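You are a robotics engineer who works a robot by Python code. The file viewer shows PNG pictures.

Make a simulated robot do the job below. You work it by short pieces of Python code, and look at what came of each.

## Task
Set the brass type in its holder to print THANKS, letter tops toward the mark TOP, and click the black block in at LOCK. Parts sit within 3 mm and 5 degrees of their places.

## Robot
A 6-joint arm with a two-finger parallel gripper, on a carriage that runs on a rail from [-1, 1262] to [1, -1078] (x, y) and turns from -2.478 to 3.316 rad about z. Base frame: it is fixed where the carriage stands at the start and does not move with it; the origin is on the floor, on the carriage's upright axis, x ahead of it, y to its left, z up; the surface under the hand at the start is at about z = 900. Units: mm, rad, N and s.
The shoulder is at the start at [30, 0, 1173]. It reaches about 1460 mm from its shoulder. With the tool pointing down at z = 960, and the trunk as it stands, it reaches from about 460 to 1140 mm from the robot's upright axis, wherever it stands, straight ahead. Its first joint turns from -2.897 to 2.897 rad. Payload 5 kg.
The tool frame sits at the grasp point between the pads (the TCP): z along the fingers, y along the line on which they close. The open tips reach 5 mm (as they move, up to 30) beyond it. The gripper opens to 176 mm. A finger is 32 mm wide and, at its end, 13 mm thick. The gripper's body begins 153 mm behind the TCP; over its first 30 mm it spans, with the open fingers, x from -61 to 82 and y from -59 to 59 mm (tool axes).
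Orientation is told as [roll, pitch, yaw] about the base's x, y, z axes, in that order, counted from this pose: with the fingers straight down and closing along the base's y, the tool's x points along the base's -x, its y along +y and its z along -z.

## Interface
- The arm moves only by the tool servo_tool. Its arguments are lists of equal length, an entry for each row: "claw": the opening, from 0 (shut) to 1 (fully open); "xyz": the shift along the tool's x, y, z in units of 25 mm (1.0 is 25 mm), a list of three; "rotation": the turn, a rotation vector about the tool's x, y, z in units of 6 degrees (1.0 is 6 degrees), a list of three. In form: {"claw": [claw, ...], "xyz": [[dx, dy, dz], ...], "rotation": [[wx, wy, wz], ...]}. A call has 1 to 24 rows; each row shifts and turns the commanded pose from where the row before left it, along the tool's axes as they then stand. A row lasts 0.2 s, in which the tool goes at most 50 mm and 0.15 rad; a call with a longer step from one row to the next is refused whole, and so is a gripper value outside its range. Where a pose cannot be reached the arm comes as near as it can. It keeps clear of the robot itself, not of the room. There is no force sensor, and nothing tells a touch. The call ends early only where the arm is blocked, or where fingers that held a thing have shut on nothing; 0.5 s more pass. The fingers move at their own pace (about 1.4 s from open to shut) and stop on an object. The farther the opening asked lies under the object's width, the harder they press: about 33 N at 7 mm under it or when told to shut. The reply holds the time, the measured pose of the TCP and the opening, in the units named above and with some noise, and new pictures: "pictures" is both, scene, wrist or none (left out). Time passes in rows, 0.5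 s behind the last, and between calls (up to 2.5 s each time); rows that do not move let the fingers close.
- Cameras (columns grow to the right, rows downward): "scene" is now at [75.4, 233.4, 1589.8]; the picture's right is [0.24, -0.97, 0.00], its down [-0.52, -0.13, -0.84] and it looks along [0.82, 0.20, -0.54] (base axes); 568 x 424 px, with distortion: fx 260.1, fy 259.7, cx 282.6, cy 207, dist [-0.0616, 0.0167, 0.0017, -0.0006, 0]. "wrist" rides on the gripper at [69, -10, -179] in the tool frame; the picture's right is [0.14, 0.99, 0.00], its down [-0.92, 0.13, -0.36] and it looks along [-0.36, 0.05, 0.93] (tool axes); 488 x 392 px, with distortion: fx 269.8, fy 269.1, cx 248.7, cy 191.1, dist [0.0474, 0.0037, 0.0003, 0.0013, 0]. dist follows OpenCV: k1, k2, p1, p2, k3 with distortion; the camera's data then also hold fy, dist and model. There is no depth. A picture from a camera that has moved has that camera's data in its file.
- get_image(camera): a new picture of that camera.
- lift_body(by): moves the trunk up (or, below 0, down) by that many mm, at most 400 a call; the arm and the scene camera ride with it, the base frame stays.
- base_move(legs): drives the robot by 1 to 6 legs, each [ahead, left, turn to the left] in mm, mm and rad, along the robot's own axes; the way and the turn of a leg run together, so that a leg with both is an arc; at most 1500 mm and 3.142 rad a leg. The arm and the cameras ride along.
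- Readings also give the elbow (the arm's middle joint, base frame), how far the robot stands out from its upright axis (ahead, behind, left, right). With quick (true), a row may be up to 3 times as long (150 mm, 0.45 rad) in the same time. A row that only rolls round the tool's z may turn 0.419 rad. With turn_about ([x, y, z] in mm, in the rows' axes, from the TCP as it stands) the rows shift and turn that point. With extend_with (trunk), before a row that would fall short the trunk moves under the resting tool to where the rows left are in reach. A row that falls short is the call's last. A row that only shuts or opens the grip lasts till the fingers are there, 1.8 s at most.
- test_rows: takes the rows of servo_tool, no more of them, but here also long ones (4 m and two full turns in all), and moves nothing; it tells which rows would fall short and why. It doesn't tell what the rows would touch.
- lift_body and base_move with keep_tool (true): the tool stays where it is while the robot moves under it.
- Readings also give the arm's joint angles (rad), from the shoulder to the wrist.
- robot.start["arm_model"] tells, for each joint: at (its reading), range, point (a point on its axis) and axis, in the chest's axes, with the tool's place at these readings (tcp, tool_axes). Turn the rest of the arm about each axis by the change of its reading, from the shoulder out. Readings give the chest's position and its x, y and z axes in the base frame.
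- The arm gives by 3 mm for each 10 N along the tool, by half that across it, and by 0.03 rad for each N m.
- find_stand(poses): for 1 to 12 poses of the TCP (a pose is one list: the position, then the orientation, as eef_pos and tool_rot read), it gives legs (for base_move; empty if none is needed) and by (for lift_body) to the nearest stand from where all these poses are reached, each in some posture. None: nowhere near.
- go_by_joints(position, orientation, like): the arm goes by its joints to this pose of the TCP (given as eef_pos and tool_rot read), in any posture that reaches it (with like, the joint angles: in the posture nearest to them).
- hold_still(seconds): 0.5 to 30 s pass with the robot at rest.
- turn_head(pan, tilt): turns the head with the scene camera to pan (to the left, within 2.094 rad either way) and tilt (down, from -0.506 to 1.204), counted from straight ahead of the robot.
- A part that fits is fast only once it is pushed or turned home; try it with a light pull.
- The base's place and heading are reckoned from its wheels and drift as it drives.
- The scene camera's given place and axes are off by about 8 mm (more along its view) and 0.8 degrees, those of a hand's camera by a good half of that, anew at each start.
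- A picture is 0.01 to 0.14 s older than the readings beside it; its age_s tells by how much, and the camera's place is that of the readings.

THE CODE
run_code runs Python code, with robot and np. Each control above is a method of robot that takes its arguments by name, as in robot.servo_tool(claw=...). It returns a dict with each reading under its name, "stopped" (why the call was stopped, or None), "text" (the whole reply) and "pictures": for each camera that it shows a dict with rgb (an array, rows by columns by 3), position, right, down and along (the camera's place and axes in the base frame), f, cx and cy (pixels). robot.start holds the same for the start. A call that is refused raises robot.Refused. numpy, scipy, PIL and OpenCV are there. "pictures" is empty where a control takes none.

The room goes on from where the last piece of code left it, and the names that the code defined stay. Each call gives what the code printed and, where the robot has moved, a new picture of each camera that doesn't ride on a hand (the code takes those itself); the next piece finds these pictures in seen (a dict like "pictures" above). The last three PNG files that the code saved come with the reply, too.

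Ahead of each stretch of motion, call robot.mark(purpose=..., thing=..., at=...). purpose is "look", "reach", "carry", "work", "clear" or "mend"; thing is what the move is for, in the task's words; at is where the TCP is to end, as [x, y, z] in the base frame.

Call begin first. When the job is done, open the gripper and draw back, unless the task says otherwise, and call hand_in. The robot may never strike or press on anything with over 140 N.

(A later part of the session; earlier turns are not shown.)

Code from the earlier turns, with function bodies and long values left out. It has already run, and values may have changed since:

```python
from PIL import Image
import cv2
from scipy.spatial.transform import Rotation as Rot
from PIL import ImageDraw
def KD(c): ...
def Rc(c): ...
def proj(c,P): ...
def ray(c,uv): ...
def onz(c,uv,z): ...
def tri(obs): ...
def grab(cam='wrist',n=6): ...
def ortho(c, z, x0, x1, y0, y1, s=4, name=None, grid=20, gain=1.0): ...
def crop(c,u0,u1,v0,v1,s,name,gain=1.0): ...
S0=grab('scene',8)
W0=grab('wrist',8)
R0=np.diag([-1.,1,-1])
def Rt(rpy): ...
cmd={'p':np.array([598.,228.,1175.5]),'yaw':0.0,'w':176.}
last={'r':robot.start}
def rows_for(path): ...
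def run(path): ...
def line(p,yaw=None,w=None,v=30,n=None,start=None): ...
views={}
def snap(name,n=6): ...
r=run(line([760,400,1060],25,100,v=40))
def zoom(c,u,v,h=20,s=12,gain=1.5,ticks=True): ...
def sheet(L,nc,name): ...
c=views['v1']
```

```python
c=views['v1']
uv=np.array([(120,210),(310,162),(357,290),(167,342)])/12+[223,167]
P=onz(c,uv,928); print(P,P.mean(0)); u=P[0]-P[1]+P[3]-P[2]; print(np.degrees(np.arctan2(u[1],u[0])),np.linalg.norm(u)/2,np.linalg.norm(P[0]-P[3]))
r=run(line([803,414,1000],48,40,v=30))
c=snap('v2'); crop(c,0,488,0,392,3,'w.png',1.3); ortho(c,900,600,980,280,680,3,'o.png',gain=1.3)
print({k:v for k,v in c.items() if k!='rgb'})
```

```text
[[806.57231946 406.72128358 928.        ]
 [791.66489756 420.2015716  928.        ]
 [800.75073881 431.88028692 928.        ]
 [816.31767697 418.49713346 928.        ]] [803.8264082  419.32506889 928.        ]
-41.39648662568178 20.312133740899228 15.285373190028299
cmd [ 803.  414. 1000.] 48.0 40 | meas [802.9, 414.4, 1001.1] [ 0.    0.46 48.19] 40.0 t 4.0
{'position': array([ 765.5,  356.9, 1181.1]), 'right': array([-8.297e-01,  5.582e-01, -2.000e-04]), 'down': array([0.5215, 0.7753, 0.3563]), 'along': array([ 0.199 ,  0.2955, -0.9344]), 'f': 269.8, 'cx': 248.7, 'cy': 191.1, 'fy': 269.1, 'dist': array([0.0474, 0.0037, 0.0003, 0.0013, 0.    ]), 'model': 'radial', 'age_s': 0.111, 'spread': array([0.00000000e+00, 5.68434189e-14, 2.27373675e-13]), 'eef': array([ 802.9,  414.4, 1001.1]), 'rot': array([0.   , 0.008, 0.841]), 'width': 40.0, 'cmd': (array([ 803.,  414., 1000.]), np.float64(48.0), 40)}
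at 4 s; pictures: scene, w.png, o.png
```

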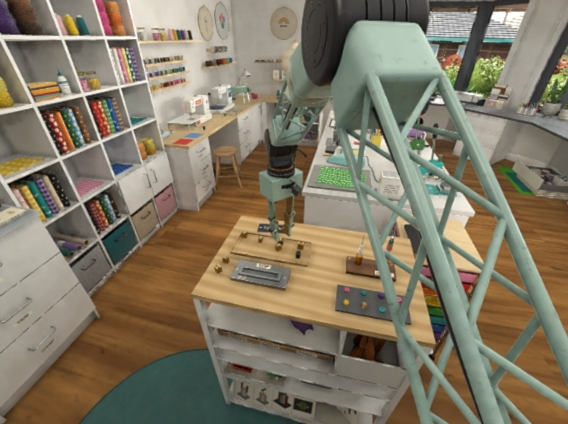

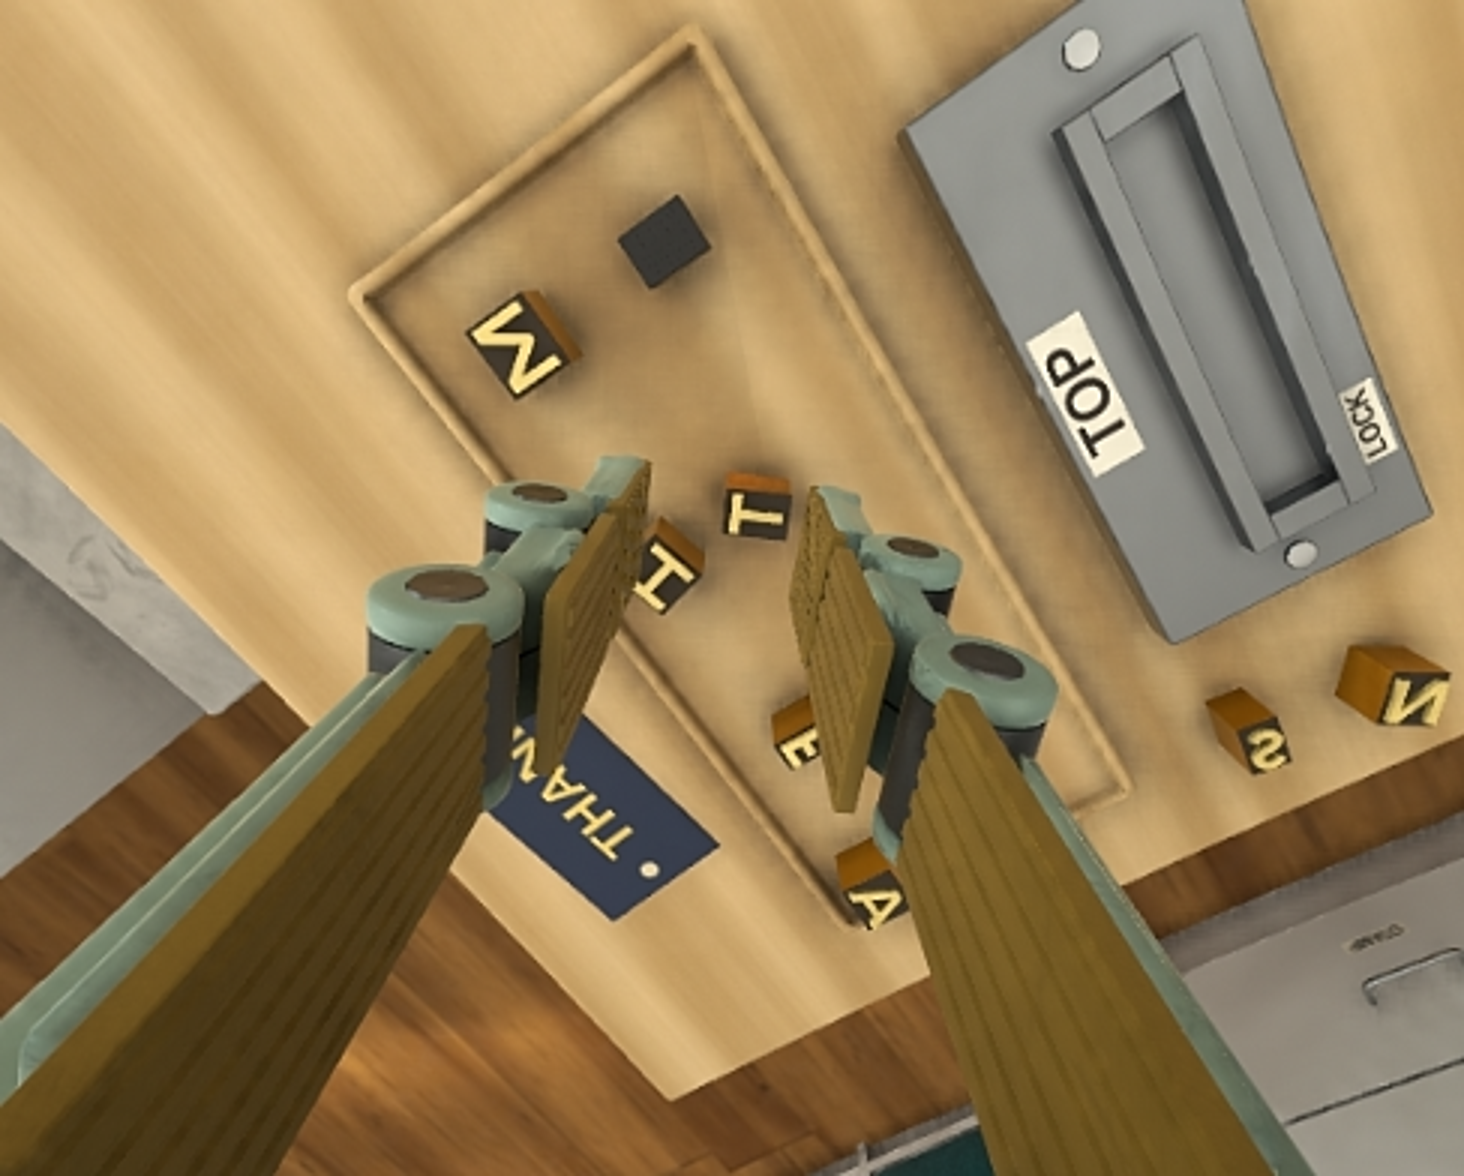

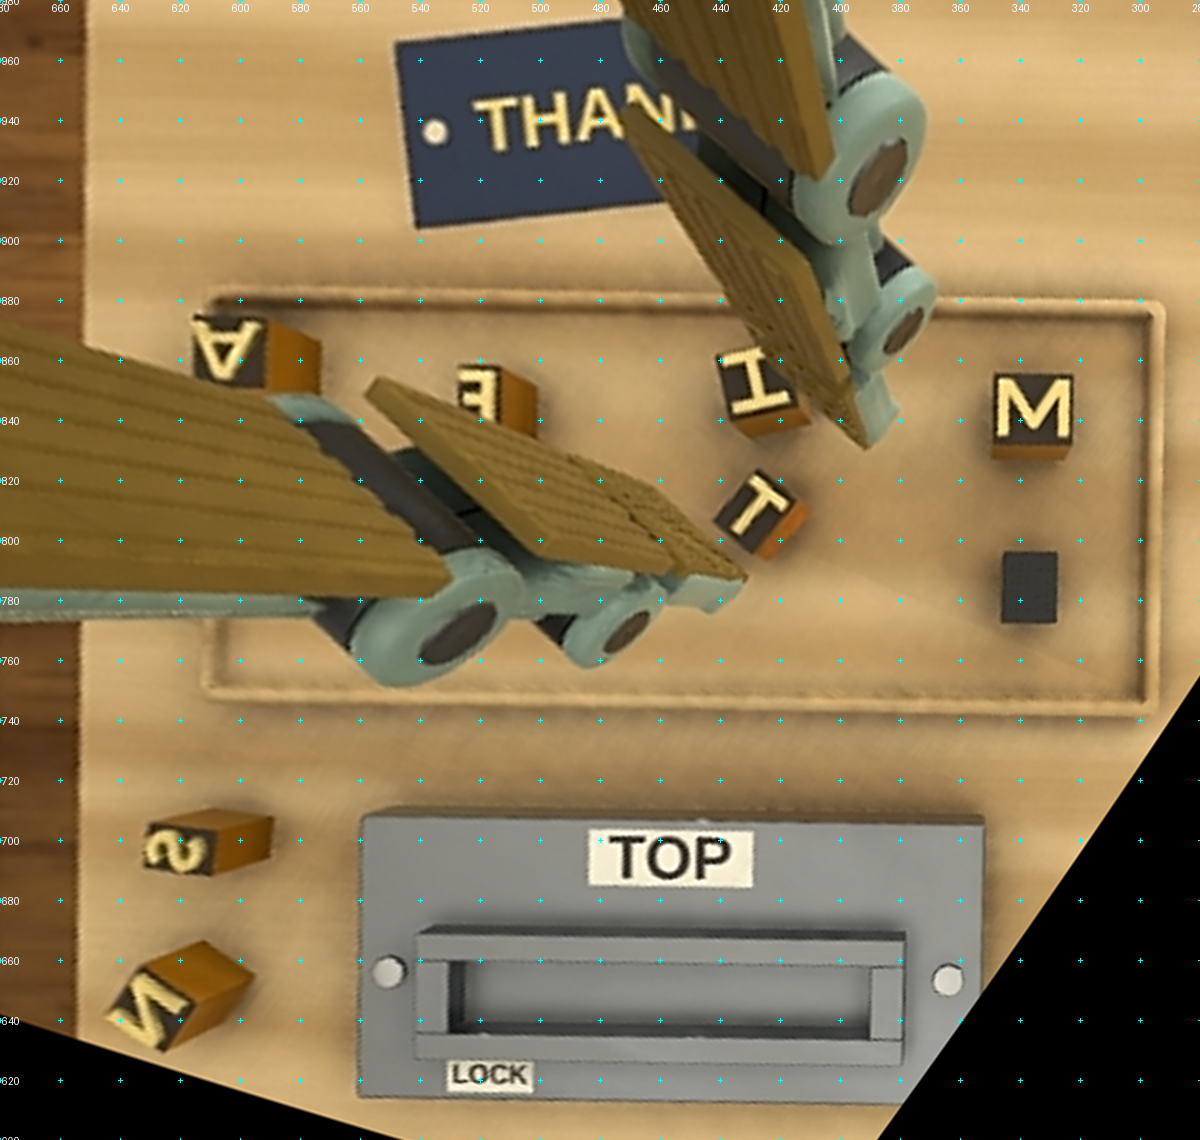

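```python
from scipy.optimize import least_squares
def orth(M):
    U,_,V=np.linalg.svd(M); return U@V
Mg=orth(np.array([[0.1382,0.9904,0],[-0.9233,0.1288,-0.3619],[-0.3584,0.05,0.9322]])); pg=np.array([68.96,-9.62,-179.35])
def toolpose(c):
    R=orth(Rc(c)).T@Mg; return c['position']-R@pg,R
delta=np.zeros(6)
def cal(c,d=None):
    d=delta if d is None else d
    p,R=toolpose(c); M=Rot.from_rotvec(d[3:]).as_matrix()@Mg.T; A=(R@M).T
    o=dict(c); o.update(position=p+R@(pg+d[:3]),right=A[0],down=A[1],along=A[2]); return o
def toolcam(c,d=None):
    d=delta if d is None else d
    A=(Rot.from_rotvec(d[3:]).as_matrix()@Mg.T).T
    o=dict(c); o.update(position=pg+d[:3],right=A[0],down=A[1],along=A[2]); return o
def tp(c):
    p,R=toolpose(c); return np.round(p,2),np.round(np.degrees(Rot.from_matrix(R@R0).as_euler('xyz')),2)
for k,c in views.items(): print(k,tp(c),c['eef'],np.degrees(c['rot']))
def patch(c,P,hx,hy,s=3):
    xs=P[0]+np.arange(-int(hx*s),int(hx*s)+1)/s; ys=P[1]+np.arange(-int(hy*s),int(hy*s)+1)/s
    X,Y=np.meshgrid(xs,ys,indexing='ij'); uv=proj(c,np.stack([X,Y,np.full_like(X,P[2])],-1)).astype(np.float32)
    return cv2.GaussianBlur(cv2.remap(np.asarray(c['rgb'],np.float32),uv[...,0],uv[...,1],cv2.INTER_CUBIC),(0,0),1.5)
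def match(cr,uvr,z,hx,hy,c,m=8,s=3):
    P=onz(cr,uvr,z)[0]; a=patch(cr,P,hx,hy,s); b=patch(c,P,hx+m,hy+m,s)
    R=cv2.matchTemplate(b,a,cv2.TM_CCOEFF_NORMED); i,j=np.unravel_index(R.argmax(),R.shape)
    if min(i,j)==0 or i==R.shape[0]-1 or j==R.shape[1]-1: return None,0
    f=lambda l,m_,r:0.5*(l-r)/(l-2*m_+r)
    di=i+f(*R[i-1:i+2,j])-(R.shape[0]-1)/2; dj=j+f(*R[i,j-1:j+2])-(R.shape[1]-1)/2
    return proj(c,P+[di/s,dj/s,0]),R[i,j]
px=lambda u,v:(np.array([u,v])+.5)/3-.5
F={ # name: ref view, pixel, z, hx, hy
 'scrR':['v1',px(812,149),912,7,7],'scrL':['v1',px(1175,421),912,7,7],'TOP':['v1',px(940,376),910,10,22],'LOCK':['v1',px(1173,304),910,5,12],
 'dot':['v1',px(780,856),902,7,7],'cardTH':['v1',px(720,832),902,11,18],'cardc':['v1',px(774,903),902,8,8],'cardd':['v1',px(824,818),902,8,8],
 'T':['v1',px(727,569),928,7,7],'H':['v1',px(680,639),928,7,7],'A':['v1',px(957,820),928,8,8],'N':['v1',px(1331,500),926,7,7],'S':['v1',px(1223,583),926,6,8],
 'E':['v1',px(845,720),928,8,6],'K':['v1',px(596,783),928,8,7],'M':['v2',px(516,347),928,9,10],
 'trayc':['v1',px(541,260),908,8,8],'trayd':['v2',px(355,295),908,8,8],'pin':['v1',px(57,161),916,6,6]}
FP={}; OBS={}; gone={}
def matchall(m=8,thr=0.88,names=None):
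    for f,(rv,uv,z,hx,hy) in F.items():
        z=FP[f][2] if f in FP else z
        if f not in FP: FP[f]=onz(cal(views[rv]),uv,z)[0]
        for k in (names or views):
            if f in gone and list(views).index(k)>=gone[f]: continue
            if k==rv: OBS[f,k]=uv; continue
            q,sc=match(cal(views[rv]),uv,z,hx,hy,cal(views[k]),m)
            if q is not None and sc>thr and 4<q[0]<484 and 4<q[1]<388: OBS[f,k]=q
            else: OBS.pop((f,k),None)
def ba(verbose=True):
    global delta
    names=[f for f in F if sum(1 for o in OBS if o[0]==f)>=2]; ob=[o for o in OBS if o[0] in names]
    def res(x):
        cs={k:cal(views[k],x[:6]) for k in set(o[1] for o in ob)}; P=dict(zip(names,x[6:].reshape(-1,3)))
        return np.r_[np.concatenate([(proj(cs[k],P[f])-OBS[f,k])/0.25 for f,k in ob]),x[:3]/4,x[3:6]/0.008]
    s=least_squares(res,np.r_[delta,np.concatenate([FP[f] for f in names])],loss='soft_l1',x_scale=np.r_[1,1,1,.003,.003,.003,np.ones(3*len(names))])
    delta=s.x[:6]; C=np.sqrt(np.diag(np.linalg.inv(s.jac.T@s.jac)))
    for f,p in zip(names,s.x[6:].reshape(-1,3)): FP[f]=p
    e=s.fun[:-6].reshape(-1,2)*0.25
    print('delta',np.round(delta[:3],2),np.round(np.degrees(delta[3:]),2),'sd',np.round(C[:3],2),np.round(np.degrees(C[3:6]),2),'rms',np.sqrt((e**2).mean()).round(3),len(ob))
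    if verbose:
        for f in names: print(f,np.round(FP[f],1),[(k,round(float(np.linalg.norm(e[i])),1)) for i,(g,k) in enumerate(ob) if g==f])
matchall(12,0.8); ba(False); matchall(5,0.85); ba(False); matchall(4,0.85); ba()
L=[]
for k,pts in [('v0',[(326,440),(330,578),(1113,558),(1072,675)]),('v1',[(526,447),(520,570),(930,510),(903,620)]),('v2',[(648,460),(638,575),(812,488),(790,600)])]:
    L+=[zoom(views[k],u/3,v/3,14,12,1.7) for u,v in pts]
print([i.info['o'] for i in L]); sheet(L,4,'z.png')
```

```text
v0 (array([ 598.86,  227.22, 1176.85]), array([0., 0., 0.])) [ 597.6  227.7 1175.1] [0.         0.         0.05729578]
v1 (array([ 761.02,  399.74, 1060.35]), array([ 0.11,  0.27, 25.02])) [ 760.2  398.3 1060.6] [ 0.17188734  0.2864789  24.92366409]
v2 (array([ 803.79,  413.76, 1001.33]), array([-0.06,  0.34, 48.13])) [ 802.9  414.4 1001.1] [ 0.          0.45836624 48.18575057]
delta [-2.21  4.64 -0.16] [-0.25  0.16 -0.8 ] sd [1.22 0.63 4.  ] [0.12 0.18 0.1 ] rms 0.102 47
delta [-2.2   4.68 -0.16] [-0.25  0.15 -0.81] sd [1.22 0.64 4.  ] [0.12 0.18 0.1 ] rms 0.102 46
delta [-2.21  4.67 -0.16] [-0.25  0.15 -0.81] sd [1.23 0.65 4.  ] [0.12 0.18 0.1 ] rms 0.103 46
scrR [659.  366.9 924.1] [('v0', 0.2), ('v1', 0.5), ('v2', 0.1)]
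scrL [658.3 538.2 923.6] [('v0', 0.2), ('v1', 0.1), ('v2', 0.1)]
TOP [694.3 452.3 922.8] [('v1', 0.1), ('v2', 0.0)]
LOCK [627.6 507.1 922.7] [('v0', 0.2), ('v1', 0.1), ('v2', 0.1)]
dot [927.4 539.6 904.2] [('v0', 0.1), ('v1', 0.1), ('v2', 0.1)]
cardTH [931.4 505.8 904.8] [('v0', 0.1), ('v1', 0.1), ('v2', 0.2)]
cardc [954.3 554.4 903.4] [('v0', 0.1), ('v1', 0.1), ('v2', 0.1)]
cardd [896.1 545.  903.9] [('v0', 0.1), ('v1', 0.0), ('v2', 0.0)]
T [801.7 425.5 934.3] [('v0', 0.1), ('v1', 0.2), ('v2', 0.2)]
H [838.7 426.3 934.4] [('v0', 0.1), ('v1', 0.2), ('v2', 0.1)]
A [846.4 580.2 933.6] [('v1', 0.1), ('v2', 0.1)]
N [649.1 606.8 929.1] [('v0', 0.4), ('v1', 0.0), ('v2', 0.2)]
S [696.7 598.6 929. ] [('v1', 0.2), ('v2', 0.1)]
E [832.3 506.9 933.8] [('v0', 0.1), ('v1', 0.1)]
K [923.1 434.2 929.1] [('v0', 0.0), ('v1', 0.0)]
M [831.1 343.9 934.9] [('v0', 0.1), ('v2', 0.0)]
trayd [866.7 304.9 918.1] [('v0', 0.1), ('v2', 0.0)]
pin [808.7 156.6 918.8] [('v0', 0.1), ('v1', 0.0)]
[(95, 133, 12), (96, 179, 12), (357, 172, 12), (343, 211, 12), (161, 135, 12), (159, 176, 12), (296, 156, 12), (287, 193, 12), (202, 139, 12), (199, 178, 12), (257, 149, 12), (249, 186, 12)]
at 4 s; pictures: z.png
```

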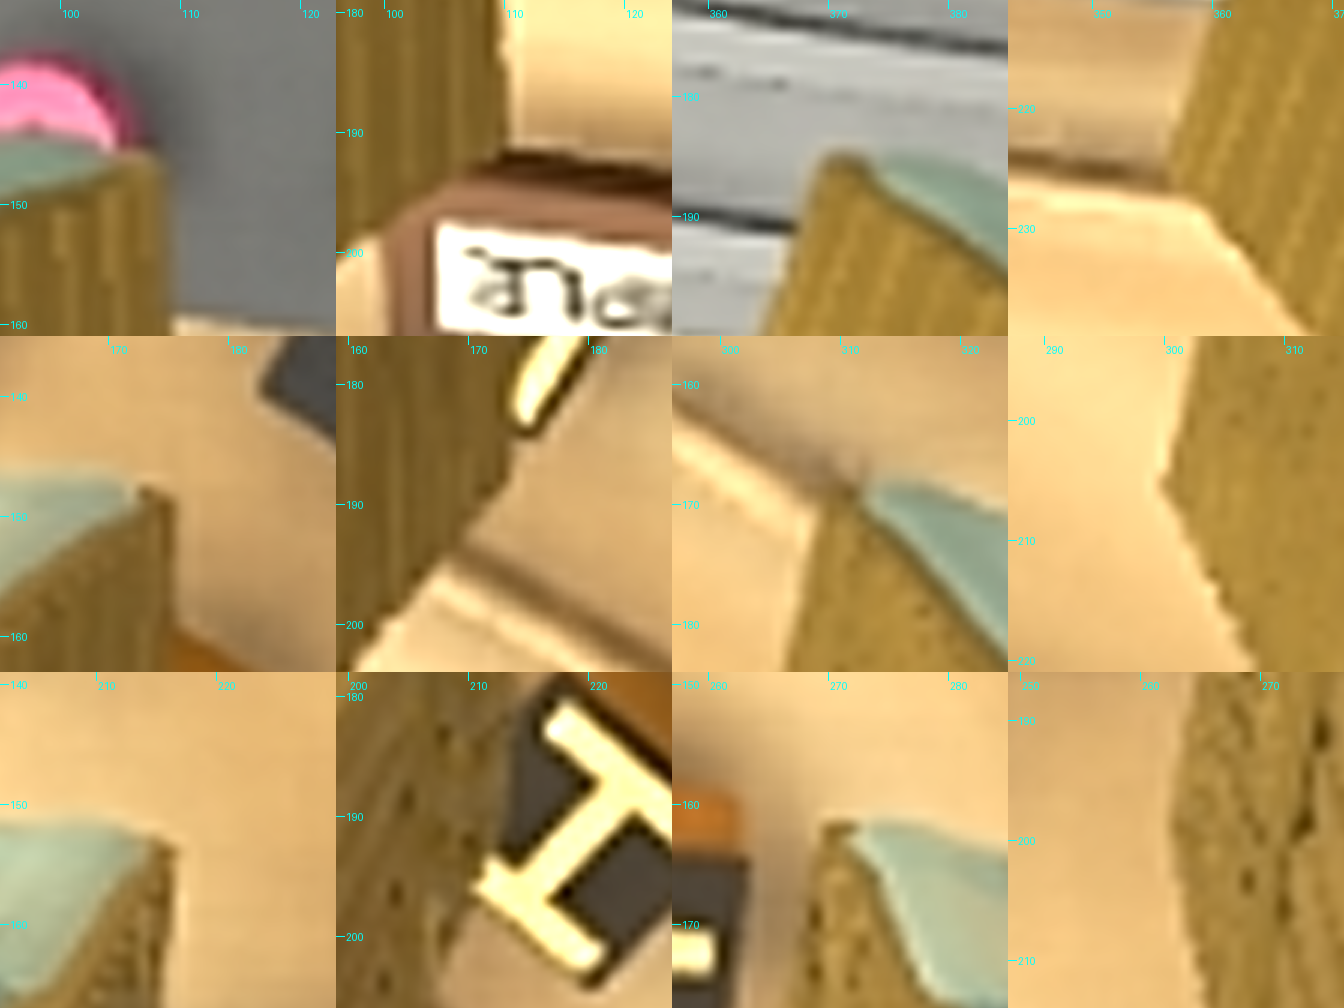

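```python
tips={'v0':(176,[(108.8,146.3),(110.9,191.5),(369.3,185.2),(356.2,225.2)]),'v1':(100,[(175.6,148.4),(173.5,188),(308.5,168.6),(299.7,205.8)]),'v2':(40,[(216.8,153.2),(213.3,191.6),(269.5,161.6),(262.6,199.2)])}
def tres(x):
    d=np.r_[x[0],x[1],0,delta[3:5],x[7]]; c=toolcam(W0,d); o=[]
    for (k,(w,uv)),z in zip(tips.items(),x[2:5]):
        h=x[5]; w=w+x[6]; o.append((proj(c,[[h,-w/2,z],[-h,-w/2,z],[h,w/2,z],[-h,w/2,z]])-np.array(uv)).ravel())
    return np.concatenate(o)
s=least_squares(tres,[0,0,5,20,28,16,0,0]); print(np.round(s.x,2),np.degrees(s.x[7]),np.round(s.fun,1))
c=views['v2']
L=[zoom(c,u/3,v/3,20,12,1.4) for u,v in [(757,507),(670,565),(665,240),(1393,686),(1250,730),(875,885)]]; print([i.info['o'] for i in L]); sheet(L,3,'z.png')
L=[zoom(c,u/3,v/3,30,12,1.7) for u,v in [(1130,95),(1310,495)]]+[zoom(c,u/3,v/3,20,12,1.7) for u,v in [(910,135),(1175,630)]]; print([i.info['o'] for i in L]); sheet(L,2,'z2.png')
```

```text
[-2.800e+00  4.880e+00 -2.280e+00  1.914e+01  2.311e+01  1.587e+01
  7.500e-01 -2.000e-02] -0.8722639401731926 [ 0.1  0.2 -0.5 -0.3  0.1 -0.2 -0.4 -0.   0.5  0.2  0.3  0.2  0.3 -0.1
 -0.1  0.1  0.2  0.3 -0.6  0.2  0.1 -0.2 -0.  -0.4]
[(232, 149, 12), (203, 168, 12), (202, 60, 12), (444, 209, 12), (397, 223, 12), (272, 275, 12)]
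[(347, 2, 12), (407, 135, 12), (283, 25, 12), (372, 190, 12)]
at 4 s; pictures: z.png, z2.png
```

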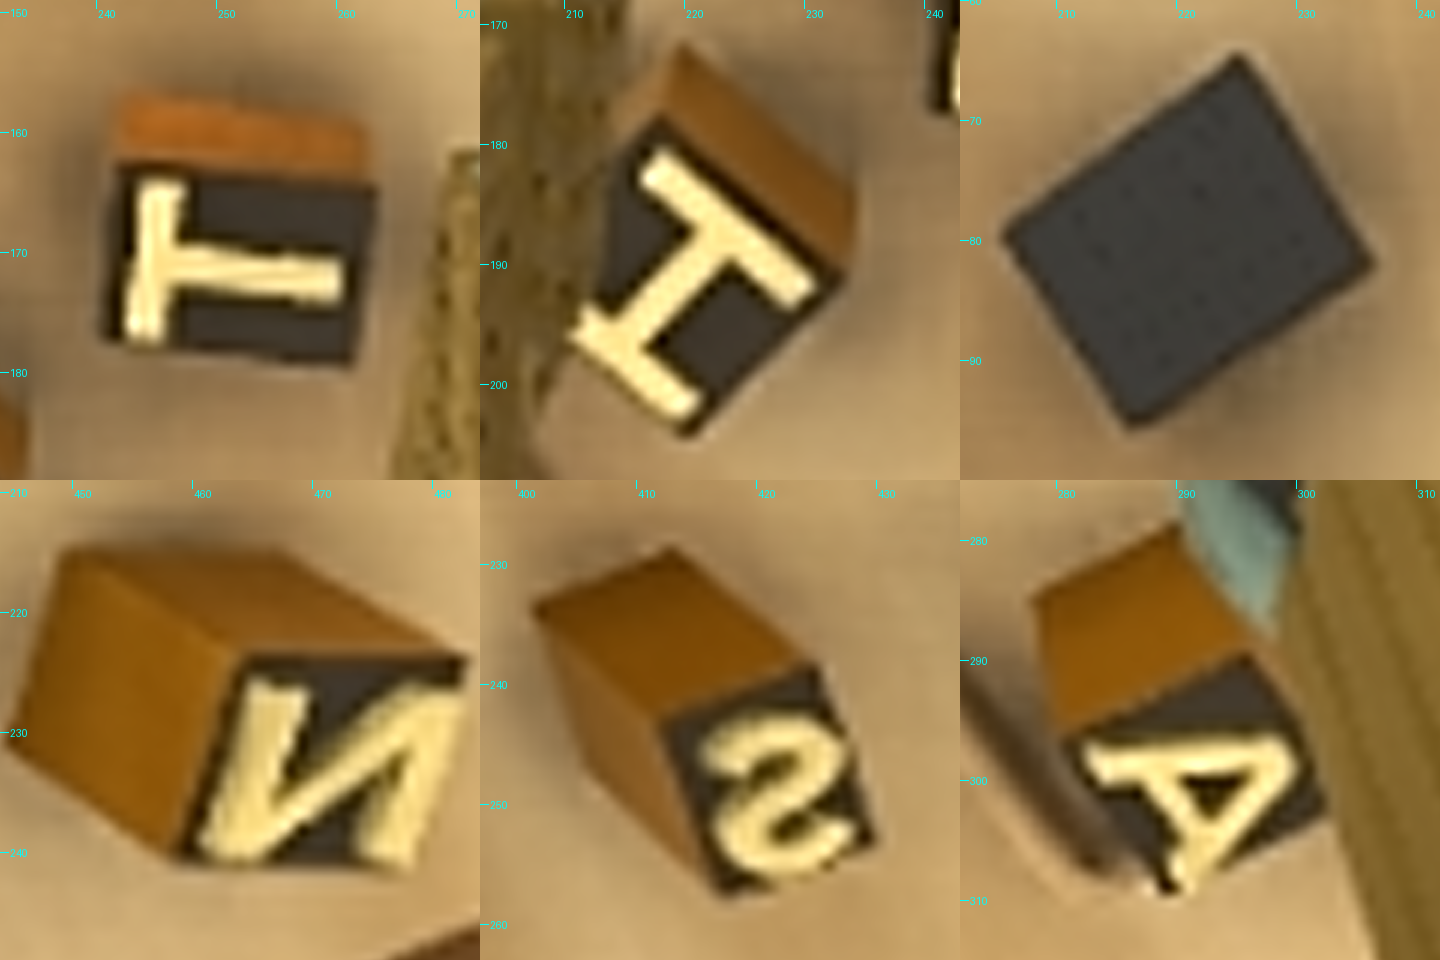

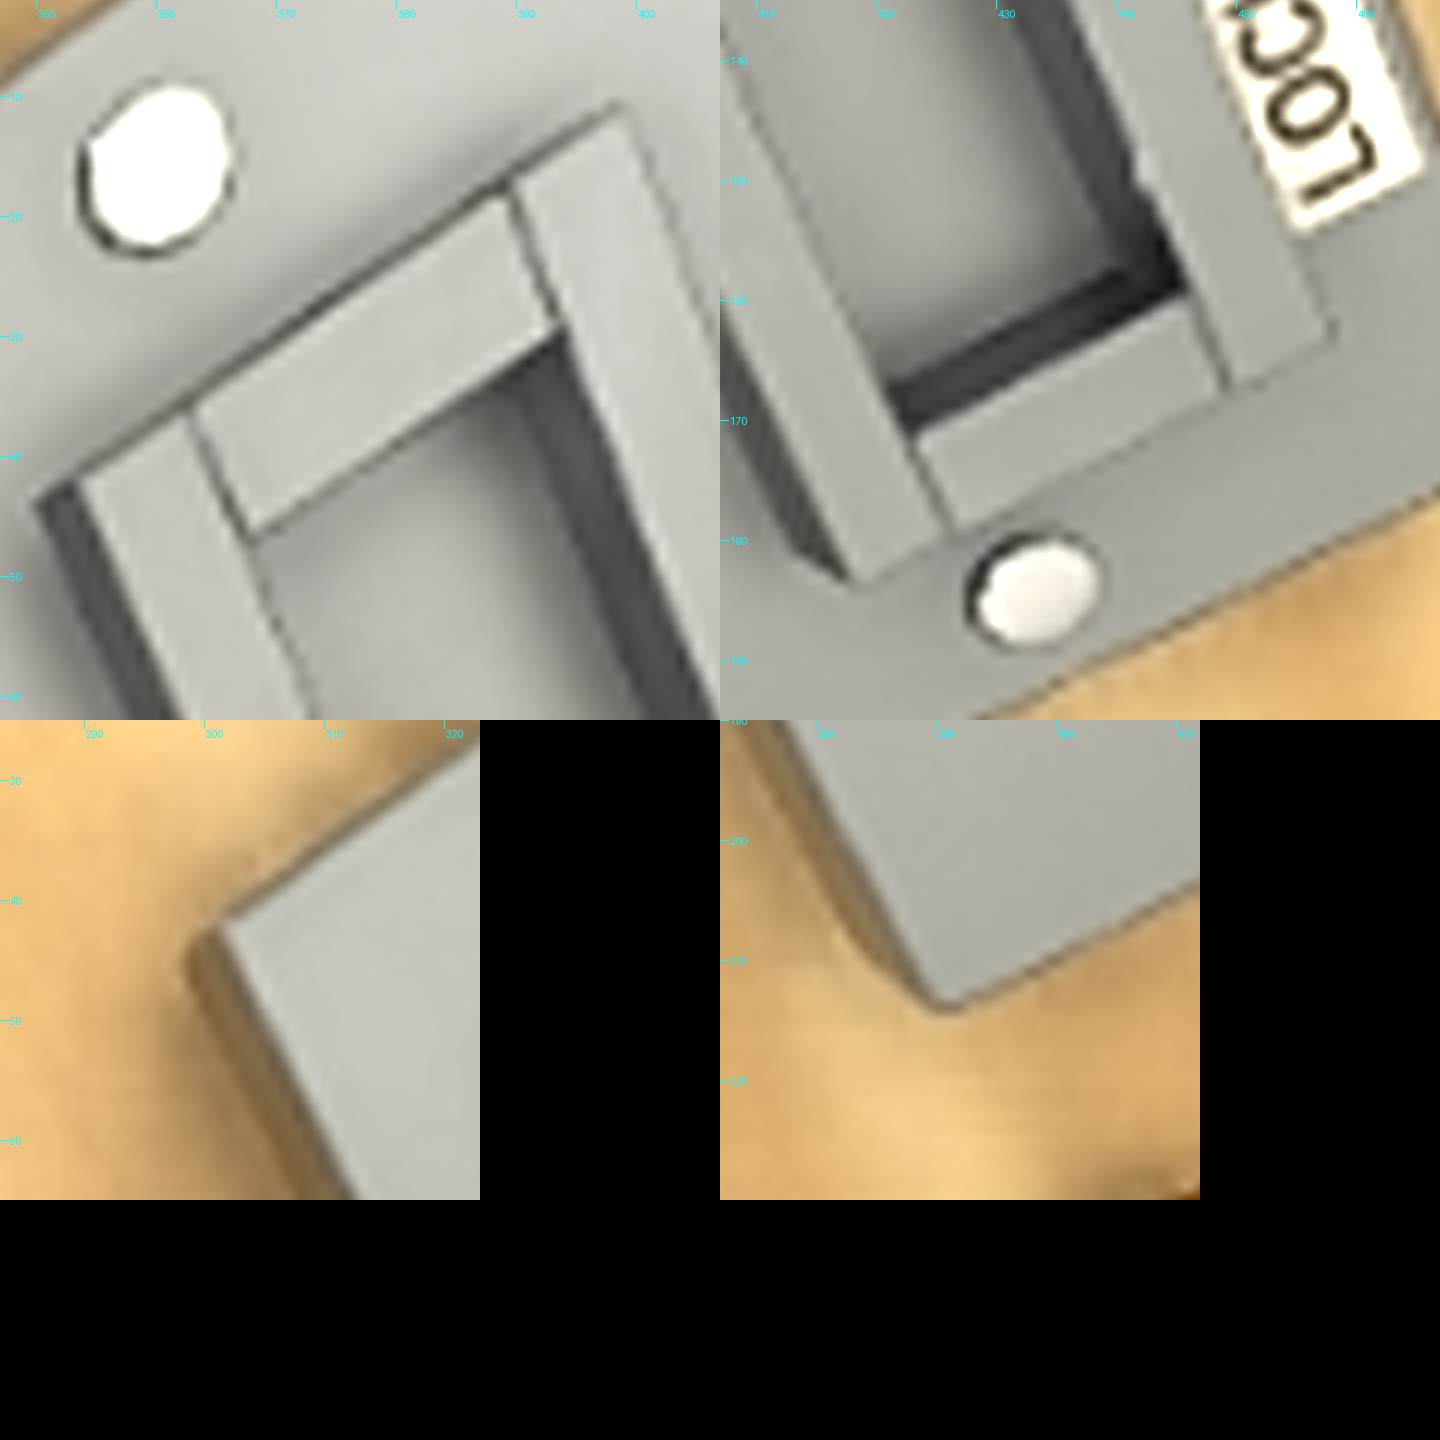

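```python
delta[0]=-2.7;delta[1]=4.8;delta[2]=0
def Z(o,pts,off=(0,0),s=12): return (np.array(pts,float)-off)/s+o
def boxpts(b): # x,y,theta(deg),len along theta,width,z0,z1
    x,y,t,l,w,z0,z1=b; u=np.array([np.cos(np.radians(t)),np.sin(np.radians(t))]); v=np.array([-u[1],u[0]])
    q=np.array([[x,y]+a*u*l/2+bb*v*w/2 for a,bb in [(1,1),(1,-1),(-1,-1),(-1,1)]])
    return np.r_[np.c_[q,[z1]*4],np.c_[q,[z0]*4]]
def fitbox(b0,obs,prior=None):
    b0=np.array(b0,float)
    def res(b):
        P=boxpts(b); o=[]
        for k,top,bot in obs:
            q=proj(cal(views[k]),P)
            for pts,qq in ((top,q[:4]),(bot,q[4:])):
                for p in pts: d=qq-p; o.append(d[np.argmin((d**2).sum(1))])
        return np.r_[np.concatenate(o),(b-b0)*(0.01 if prior is None else np.array(prior))]
    s=least_squares(res,b0); return s.x,np.sqrt((s.fun[:-7]**2).mean())
B={}
D={'T':([802,425,-42,20,15,907,932],[('v2',Z((232,149),[(117,163),(377,185),(354,367),(101,340)]),Z((232,149),[(120,92),(365,120)])),('v1',Z((223,167),[(120,210),(310,162),(357,290),(167,342)]),Z((223,167),[(127,148),(315,98)]))]),
'H':([839,426,102,20,20,907,932],[('v2',Z((203,168),[(660,115),(848,277),(688,440)],(480,0)),Z((203,168),[(680,42),(858,200)],(480,0))),('v1',Z((207,189),[(648,160),(833,220),(772,382),(587,322)],(480,0)),Z((207,189),[(660,88),(840,147)],(480,0)))]),
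'A':([846,580,180,20,20,907,932],[('v2',Z((272,275),[(1063,738),(1247,652),(1167,897)],(960,480)),Z((272,275),[(1030,600)],(960,480))),('v1',Z((298,248),[(1093,305),(1212,182),(1350,267)],(960,0)),Z((298,248),[(1053,195),(1163,72)],(960,0)))]),
'N':([649,607,50,20,20,902,927],[('v2',Z((444,209),[(243,655),(470,655),(172,862)],(0,480)),Z((444,209),[(65,548),(283,552),(3,742)],(0,480))),('v1',Z((418,143),[(187,690),(387,617),(217,873)],(0,480)),Z((418,143),[(52,640),(240,570),(88,815)],(0,480)))]),
'S':([697,599,90,20,14,902,927],[('v2',Z((397,223),[(660,722),(815,662),(878,843),(722,898)],(480,480)),Z((397,223),[(530,608),(673,545),(582,768)],(480,480))),('v1',Z((383,171),[(1235,643),(1367,765),(1258,858),(1128,740)],(960,480)),Z((383,171),[(1128,578),(1025,670)],(960,480)))]),
'K':([923,434,15,20,17,903,928],[('v1',Z((180,237),[(642,665),(790,688),(765,837)],(480,480)),Z((180,237),[(675,570),(813,592)],(480,480)))]),
'slot':([651,452,0,22,128,922,930],[('v2',np.r_[Z((347,2),[(252,543),(562,328)]),Z((407,135),[(192,440),(470,295)])],Z((407,135),[(398,265)])),('v1',np.r_[Z((257,27),[(340,487),(492,262)]),Z((353,97),[(265,462),(430,263)])],Z((353,97),[(380,243)]))]),
'wall':([651,452,0,38,146,922,930],[('v2',np.r_[Z((347,2),[(77,482),(622,102)]),Z((407,135),[(140,590),(618,338)])],np.r_[Z((347,2),[(33,502)]),Z((407,135),[(75,555)])]),('v1',np.r_[Z((257,27),[(190,512),(462,95)]),Z((353,97),[(275,582),(568,243)])],[])])}
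for k,(b,o) in D.items():
    B[k],e=fitbox(b,o,[.01,.01,.01,.01,.01,1,1] if k=='K' else None); print(k,np.round(B[k],1),round(e,2))
L=[zoom(views['v1'],585/3,405/3,20,12,2.2),zoom(views['v0'],879/3,718/3,20,12,2.2)]; print([i.info['o'] for i in L]); sheet(L,2,'z.png')
```

```text
T [800.5 426.  -39.4  20.5  15.  911.4 932.7] 0.25
H [839.1 426.3 103.7  20.6  20.  911.8 931.5] 0.12
A [845.3 581.9 179.   20.8  21.2 911.  931.7] 0.26
N [648.6 607.   56.1  20.4  18.4 906.9 927.5] 0.14
S [696.9 599.2  83.5  20.4  13.6 906.  927.3] 0.17
K [923.5 434.6  22.9  19.2  16.7 903.6 927.3] 0.5
slot [6.556e+02 4.524e+02 1.000e-01 2.120e+01 1.247e+02 9.241e+02 9.328e+02] 0.3
wall [6.558e+02 4.523e+02 1.000e-01 3.700e+01 1.438e+02 9.245e+02 9.328e+02] 0.24
[(175, 115, 12), (273, 219, 12)]
at 4 s; pictures: z.png
```

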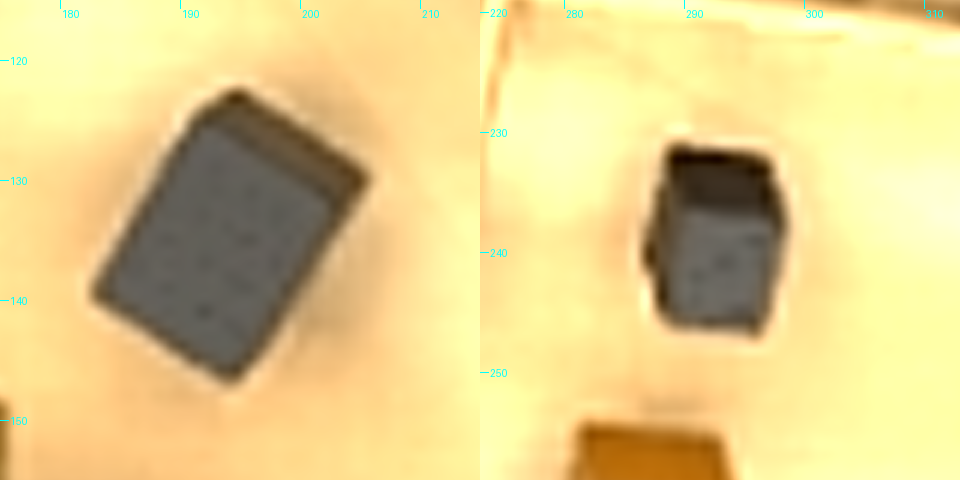

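```python
def uvv(t): t=np.radians(t); return np.array([np.cos(t),np.sin(t),0]),np.array([-np.sin(t),np.cos(t),0])
def overlay(c,boxes,u,v,h=45,s=10,gain=1.5,cols=['red','lime','cyan','magenta','blue','white','yellow','red']):
    I=zoom(c,u,v,h,s,gain); o=I.info['o']; d=ImageDraw.Draw(I)
    for P,col in zip(boxes,cols):
        q=(proj(c,P)-o[:2])*s
        for p in q: d.ellipse([p[0]-2,p[1]-2,p[0]+2,p[1]+2],fill=col)
    return I
u,v=uvv(B['T'][2]); g=np.r_[B['T'][:2],946.8]-7*v
err=np.array([0.8,-0.25,1.1])
robot.mark(purpose='reach',thing='brass type T',at=g.round().tolist())
r=run(line(g-err,B['T'][2]+90,31,v=18))
c=snap('T0'); print(tp(c),g)
I=overlay(cal(c),[boxpts(B['T']),boxpts(B['H'])],240,185); print(I.info); I.save('z.png')
```

```text
cmd [795.3 420.9 945.7] 50.6 31 | meas [794.3, 421.2, 947.1] [-0.06  0.11 50.53] 31.2 t 5.5
(array([795.93, 420.62, 947.96]), array([ 2.000e-02, -0.000e+00,  5.058e+01])) [796.07994046 420.61867721 946.8       ]
{'o': (195, 140, 10)}
at 5 s; pictures: scene, z.png
```

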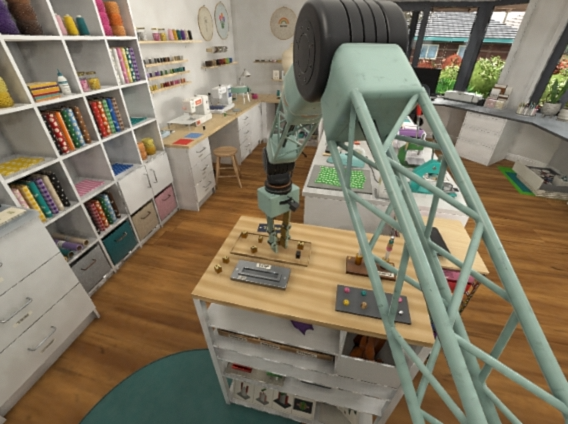

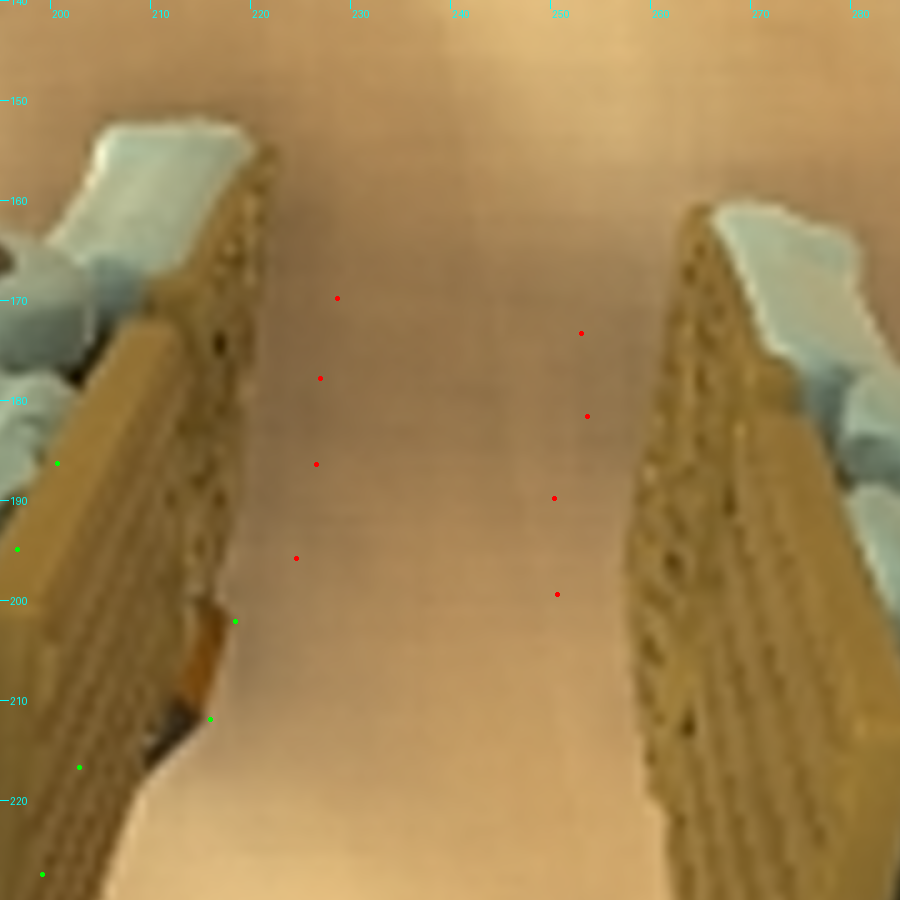

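```python
c=views['T0']; crop(c,0,488,0,392,3,'w.png',1.3); S1=grab('scene',8); crop(S1,190,350,200,330,8,'s.png'); print(last['r']['text'])
```

```text
time_s: 5.5
eef_pos: [794.3, 421.2, 947.1]
tool_rot: [-0.001, 0.002, 0.882]
width: 31.2
joint angles: [-0.503, 0.827, 0.0, 1.525, 0.0, 0.791, -0.379]
elbow: [474.9, 243.9, 1577.3]
joints allow a turn about the tool's z of: [3.316, -2.618]
trunk travel left (down, up): [-140.0, 210.0]
robot x, y, heading: [3.4, 4.1, -0.002]
stands out: [867.0, 247.0, 1492.0, 1308.0]
chest position: [0.6, -0.6, 1172.6]
chest axes: [[1.0, 0.0, 0.0001], [0.0, 1.0, 0.0001], [-0.0001, -0.0001, 1.0]]
head pan, tilt: [0.241, 0.565]
at 5 s; pictures: w.png, s.png
```

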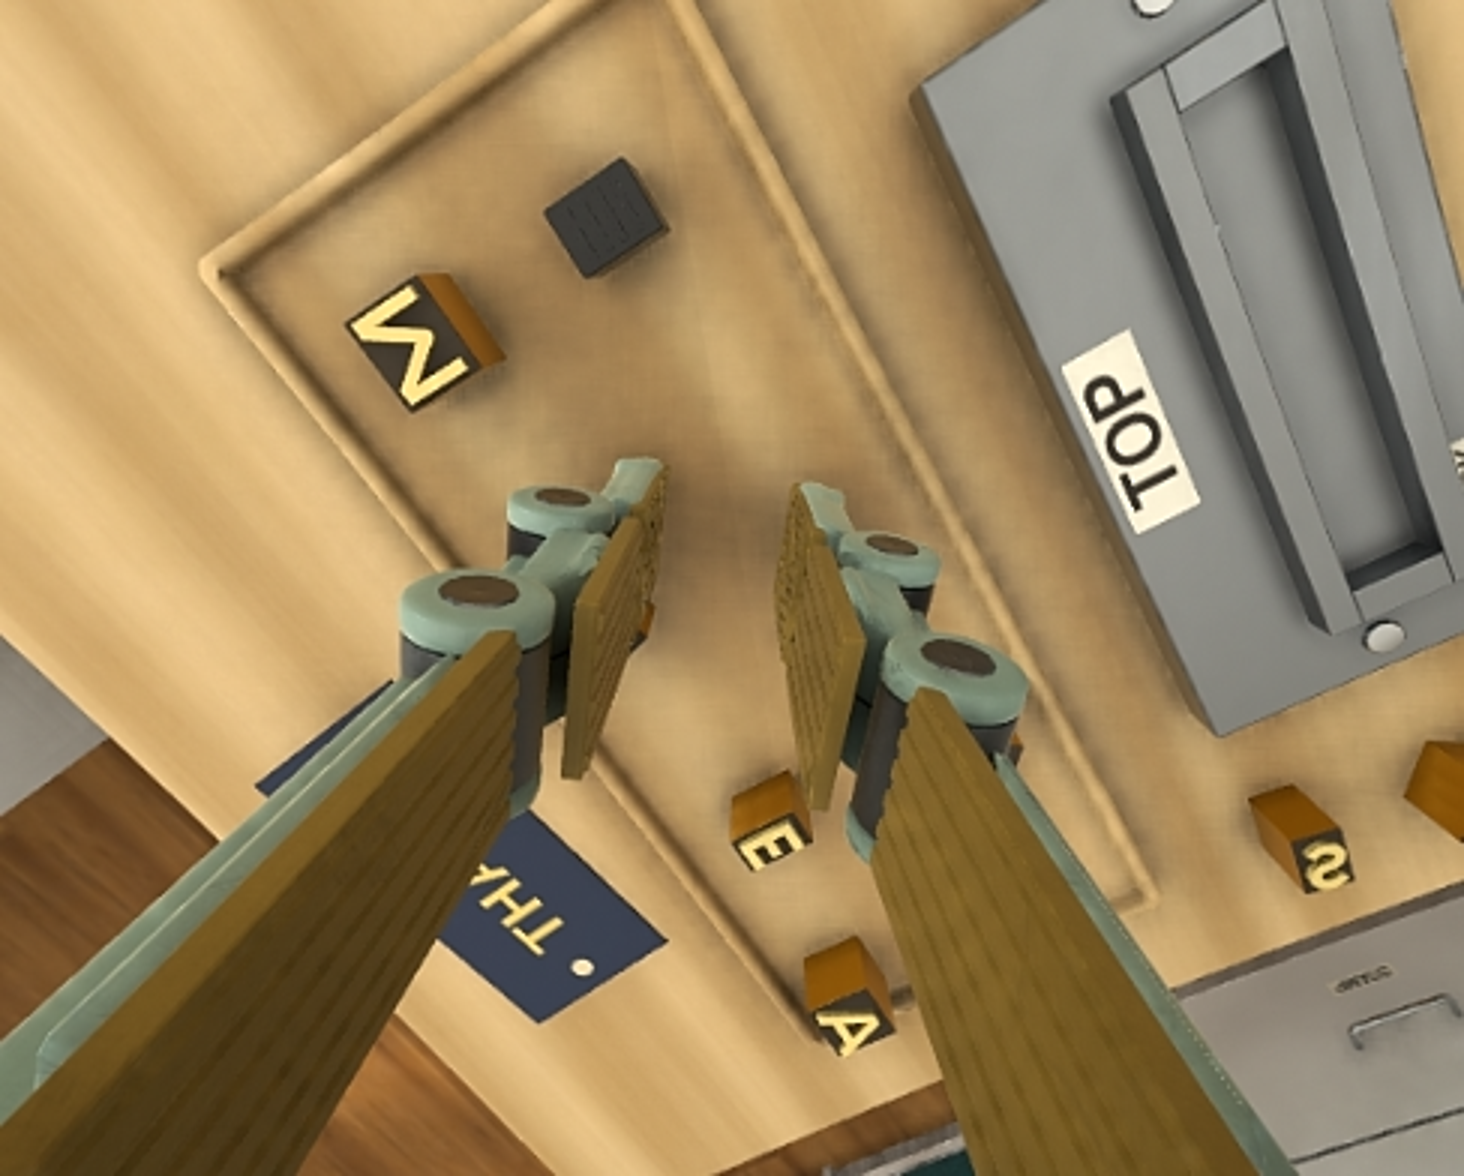

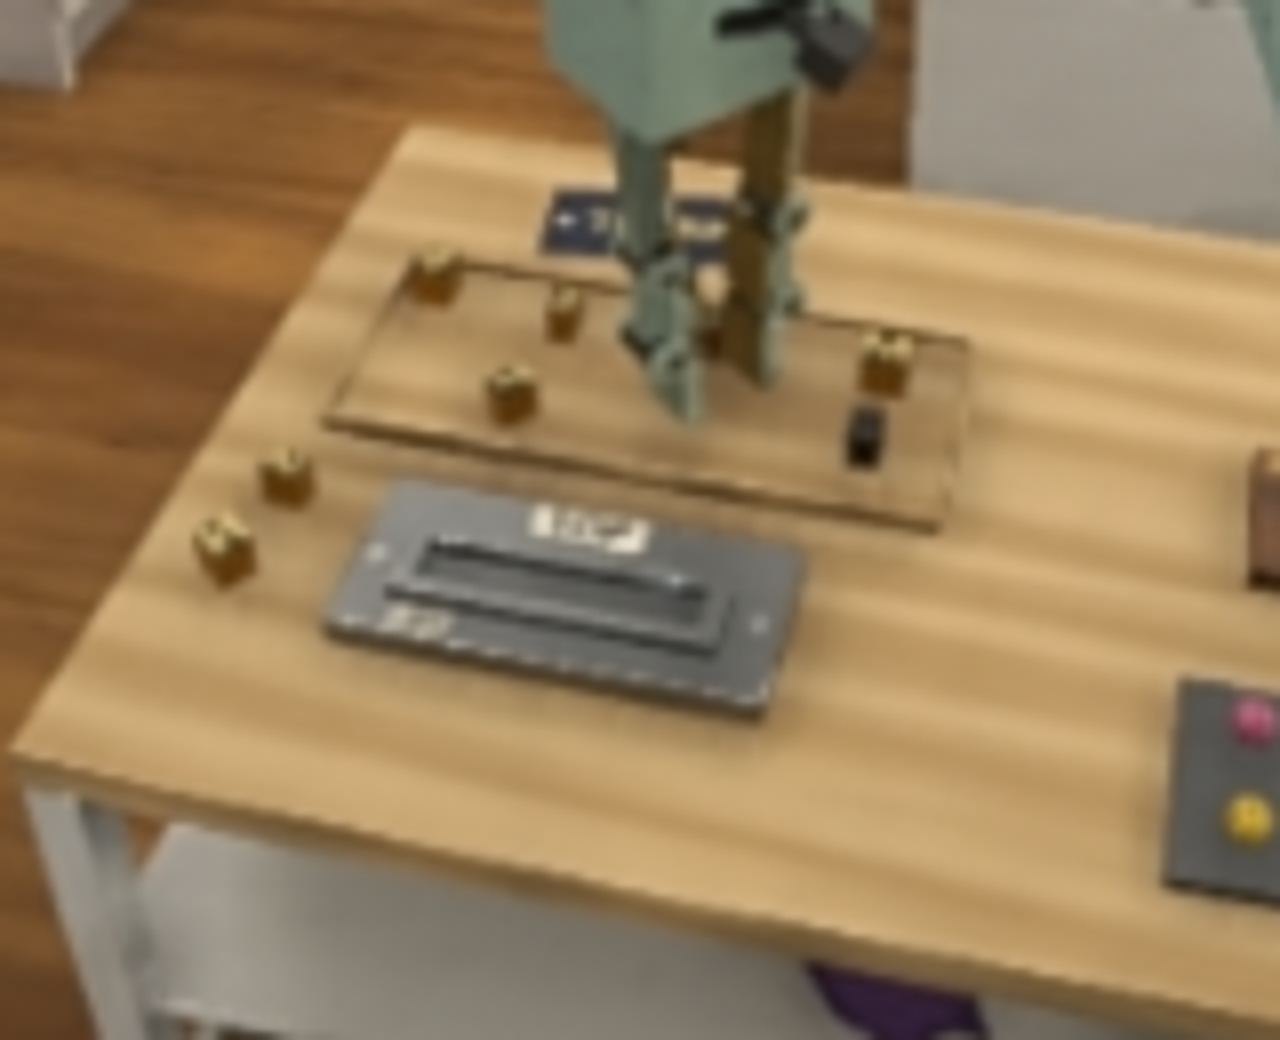

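```python
gone['T']=list(views).index('T0')
matchall(4,0.85); ba()
# scene camera refit from known points
sp=lambda u,v:(np.array([u,v])+.5)/8-.5+[190,200]
SP=[(FP['scrR'],sp(759,624)),(FP['scrL'],sp(377,552)),(FP['dot'],sp(566,220)),(FP['TOP'],sp(590,530)),(FP['M'],sp(887,347)),(FP['E'],sp(566,297)),(FP['N'],sp(220,533)),(FP['S'],sp(286,462)),(FP['A'],sp(435,258))]
def scal(c,x):
    A=Rot.from_rotvec(x[3:]).apply(Rc(c)); o=dict(c); o.update(position=c['position']+x[:3],right=A[0],down=A[1],along=A[2]); return o
s=least_squares(lambda x:np.r_[np.concatenate([(proj(scal(S1,x),P)-q)/0.4 for P,q in SP]),x[:3]/8,x[3:]/0.014],np.zeros(6)); sd=s.x; print(sd,np.round(s.fun*.4,1))
print(onz(scal(S1,sd),sp(512,378),934))
sheet([ortho(scal(S1,sd),933,740,880,470,610,5),ortho(cal(views['T0']),912,740,880,470,610,5,gain=1.3)],2,'z.png')
```

```text
delta [-3.97  3.97  1.69] [-0.45  0.21 -0.86] sd [1.   0.62 4.48] [0.09 0.14 0.09] rms 0.218 57
scrR [660.1 367.9 923. ] [('v0', 0.3), ('v1', 0.6), ('v2', 0.3)]
scrL [659.2 538.1 923.8] [('v0', 0.2), ('v1', 0.3), ('v2', 0.5), ('T0', 0.6)]
TOP [695.3 452.9 922.1] [('v1', 0.2), ('v2', 0.3), ('T0', 0.8)]
LOCK [628.7 507.8 922.1] [('v0', 0.3), ('v1', 0.2), ('v2', 0.2)]
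dot [925.7 538.3 906.4] [('v0', 0.1), ('v1', 0.3), ('v2', 0.2), ('T0', 0.2)]
cardTH [930.  505.1 906.5] [('v0', 0.1), ('v1', 0.3), ('v2', 0.2), ('T0', 0.2)]
cardc [951.9 552.7 906. ] [('v0', 0.1), ('v1', 0.2), ('v2', 0.2), ('T0', 0.2)]
cardd [895.2 544.3 905.3] [('v0', 0.1), ('v1', 0.0), ('v2', 0.2), ('T0', 0.1)]
T [802.5 426.3 933.6] [('v0', 0.0), ('v1', 0.1), ('v2', 0.1)]
H [839.2 427.1 933.7] [('v0', 0.2), ('v1', 0.1), ('v2', 0.0)]
A [846.2 579.2 934.7] [('v1', 0.1), ('v2', 0.2), ('T0', 0.1)]
N [650.2 607.  928.9] [('v0', 0.2), ('v1', 0.1), ('v2', 0.1)]
S [697.6 597.8 929.8] [('v1', 0.0), ('v2', 0.5), ('T0', 0.3)]
E [833.  507.4 933.1] [('v0', 0.1), ('v1', 0.1), ('T0', 0.1)]
K [923.3 434.9 928.3] [('v0', 0.1), ('v1', 0.1)]
M [832.  344.7 934.3] [('v0', 0.3), ('v2', 0.8), ('T0', 0.6)]
trayd [867.6 306.  917.5] [('v0', 0.3), ('v2', 0.9), ('T0', 0.4)]
pin [810.1 157.7 916.2] [('v0', 0.2), ('v1', 0.1)]
[ 1.79650243e+00 -1.06067358e+00  1.97752527e+00  1.18857509e-03
  9.69083475e-03 -5.06063654e-03] [ 0.1 -0.1  0.   0.1 -0.2  0.2 -0.1  0.   0.2 -0.  -0.2  0.1  0.  -0.1
 -0.2 -0.3  0.3  0.1  0.1 -0.1  0.1  0.   0.3 -0.1]
[[769.70970017 513.26583808 934.        ]]
at 5 s; pictures: z.png
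```

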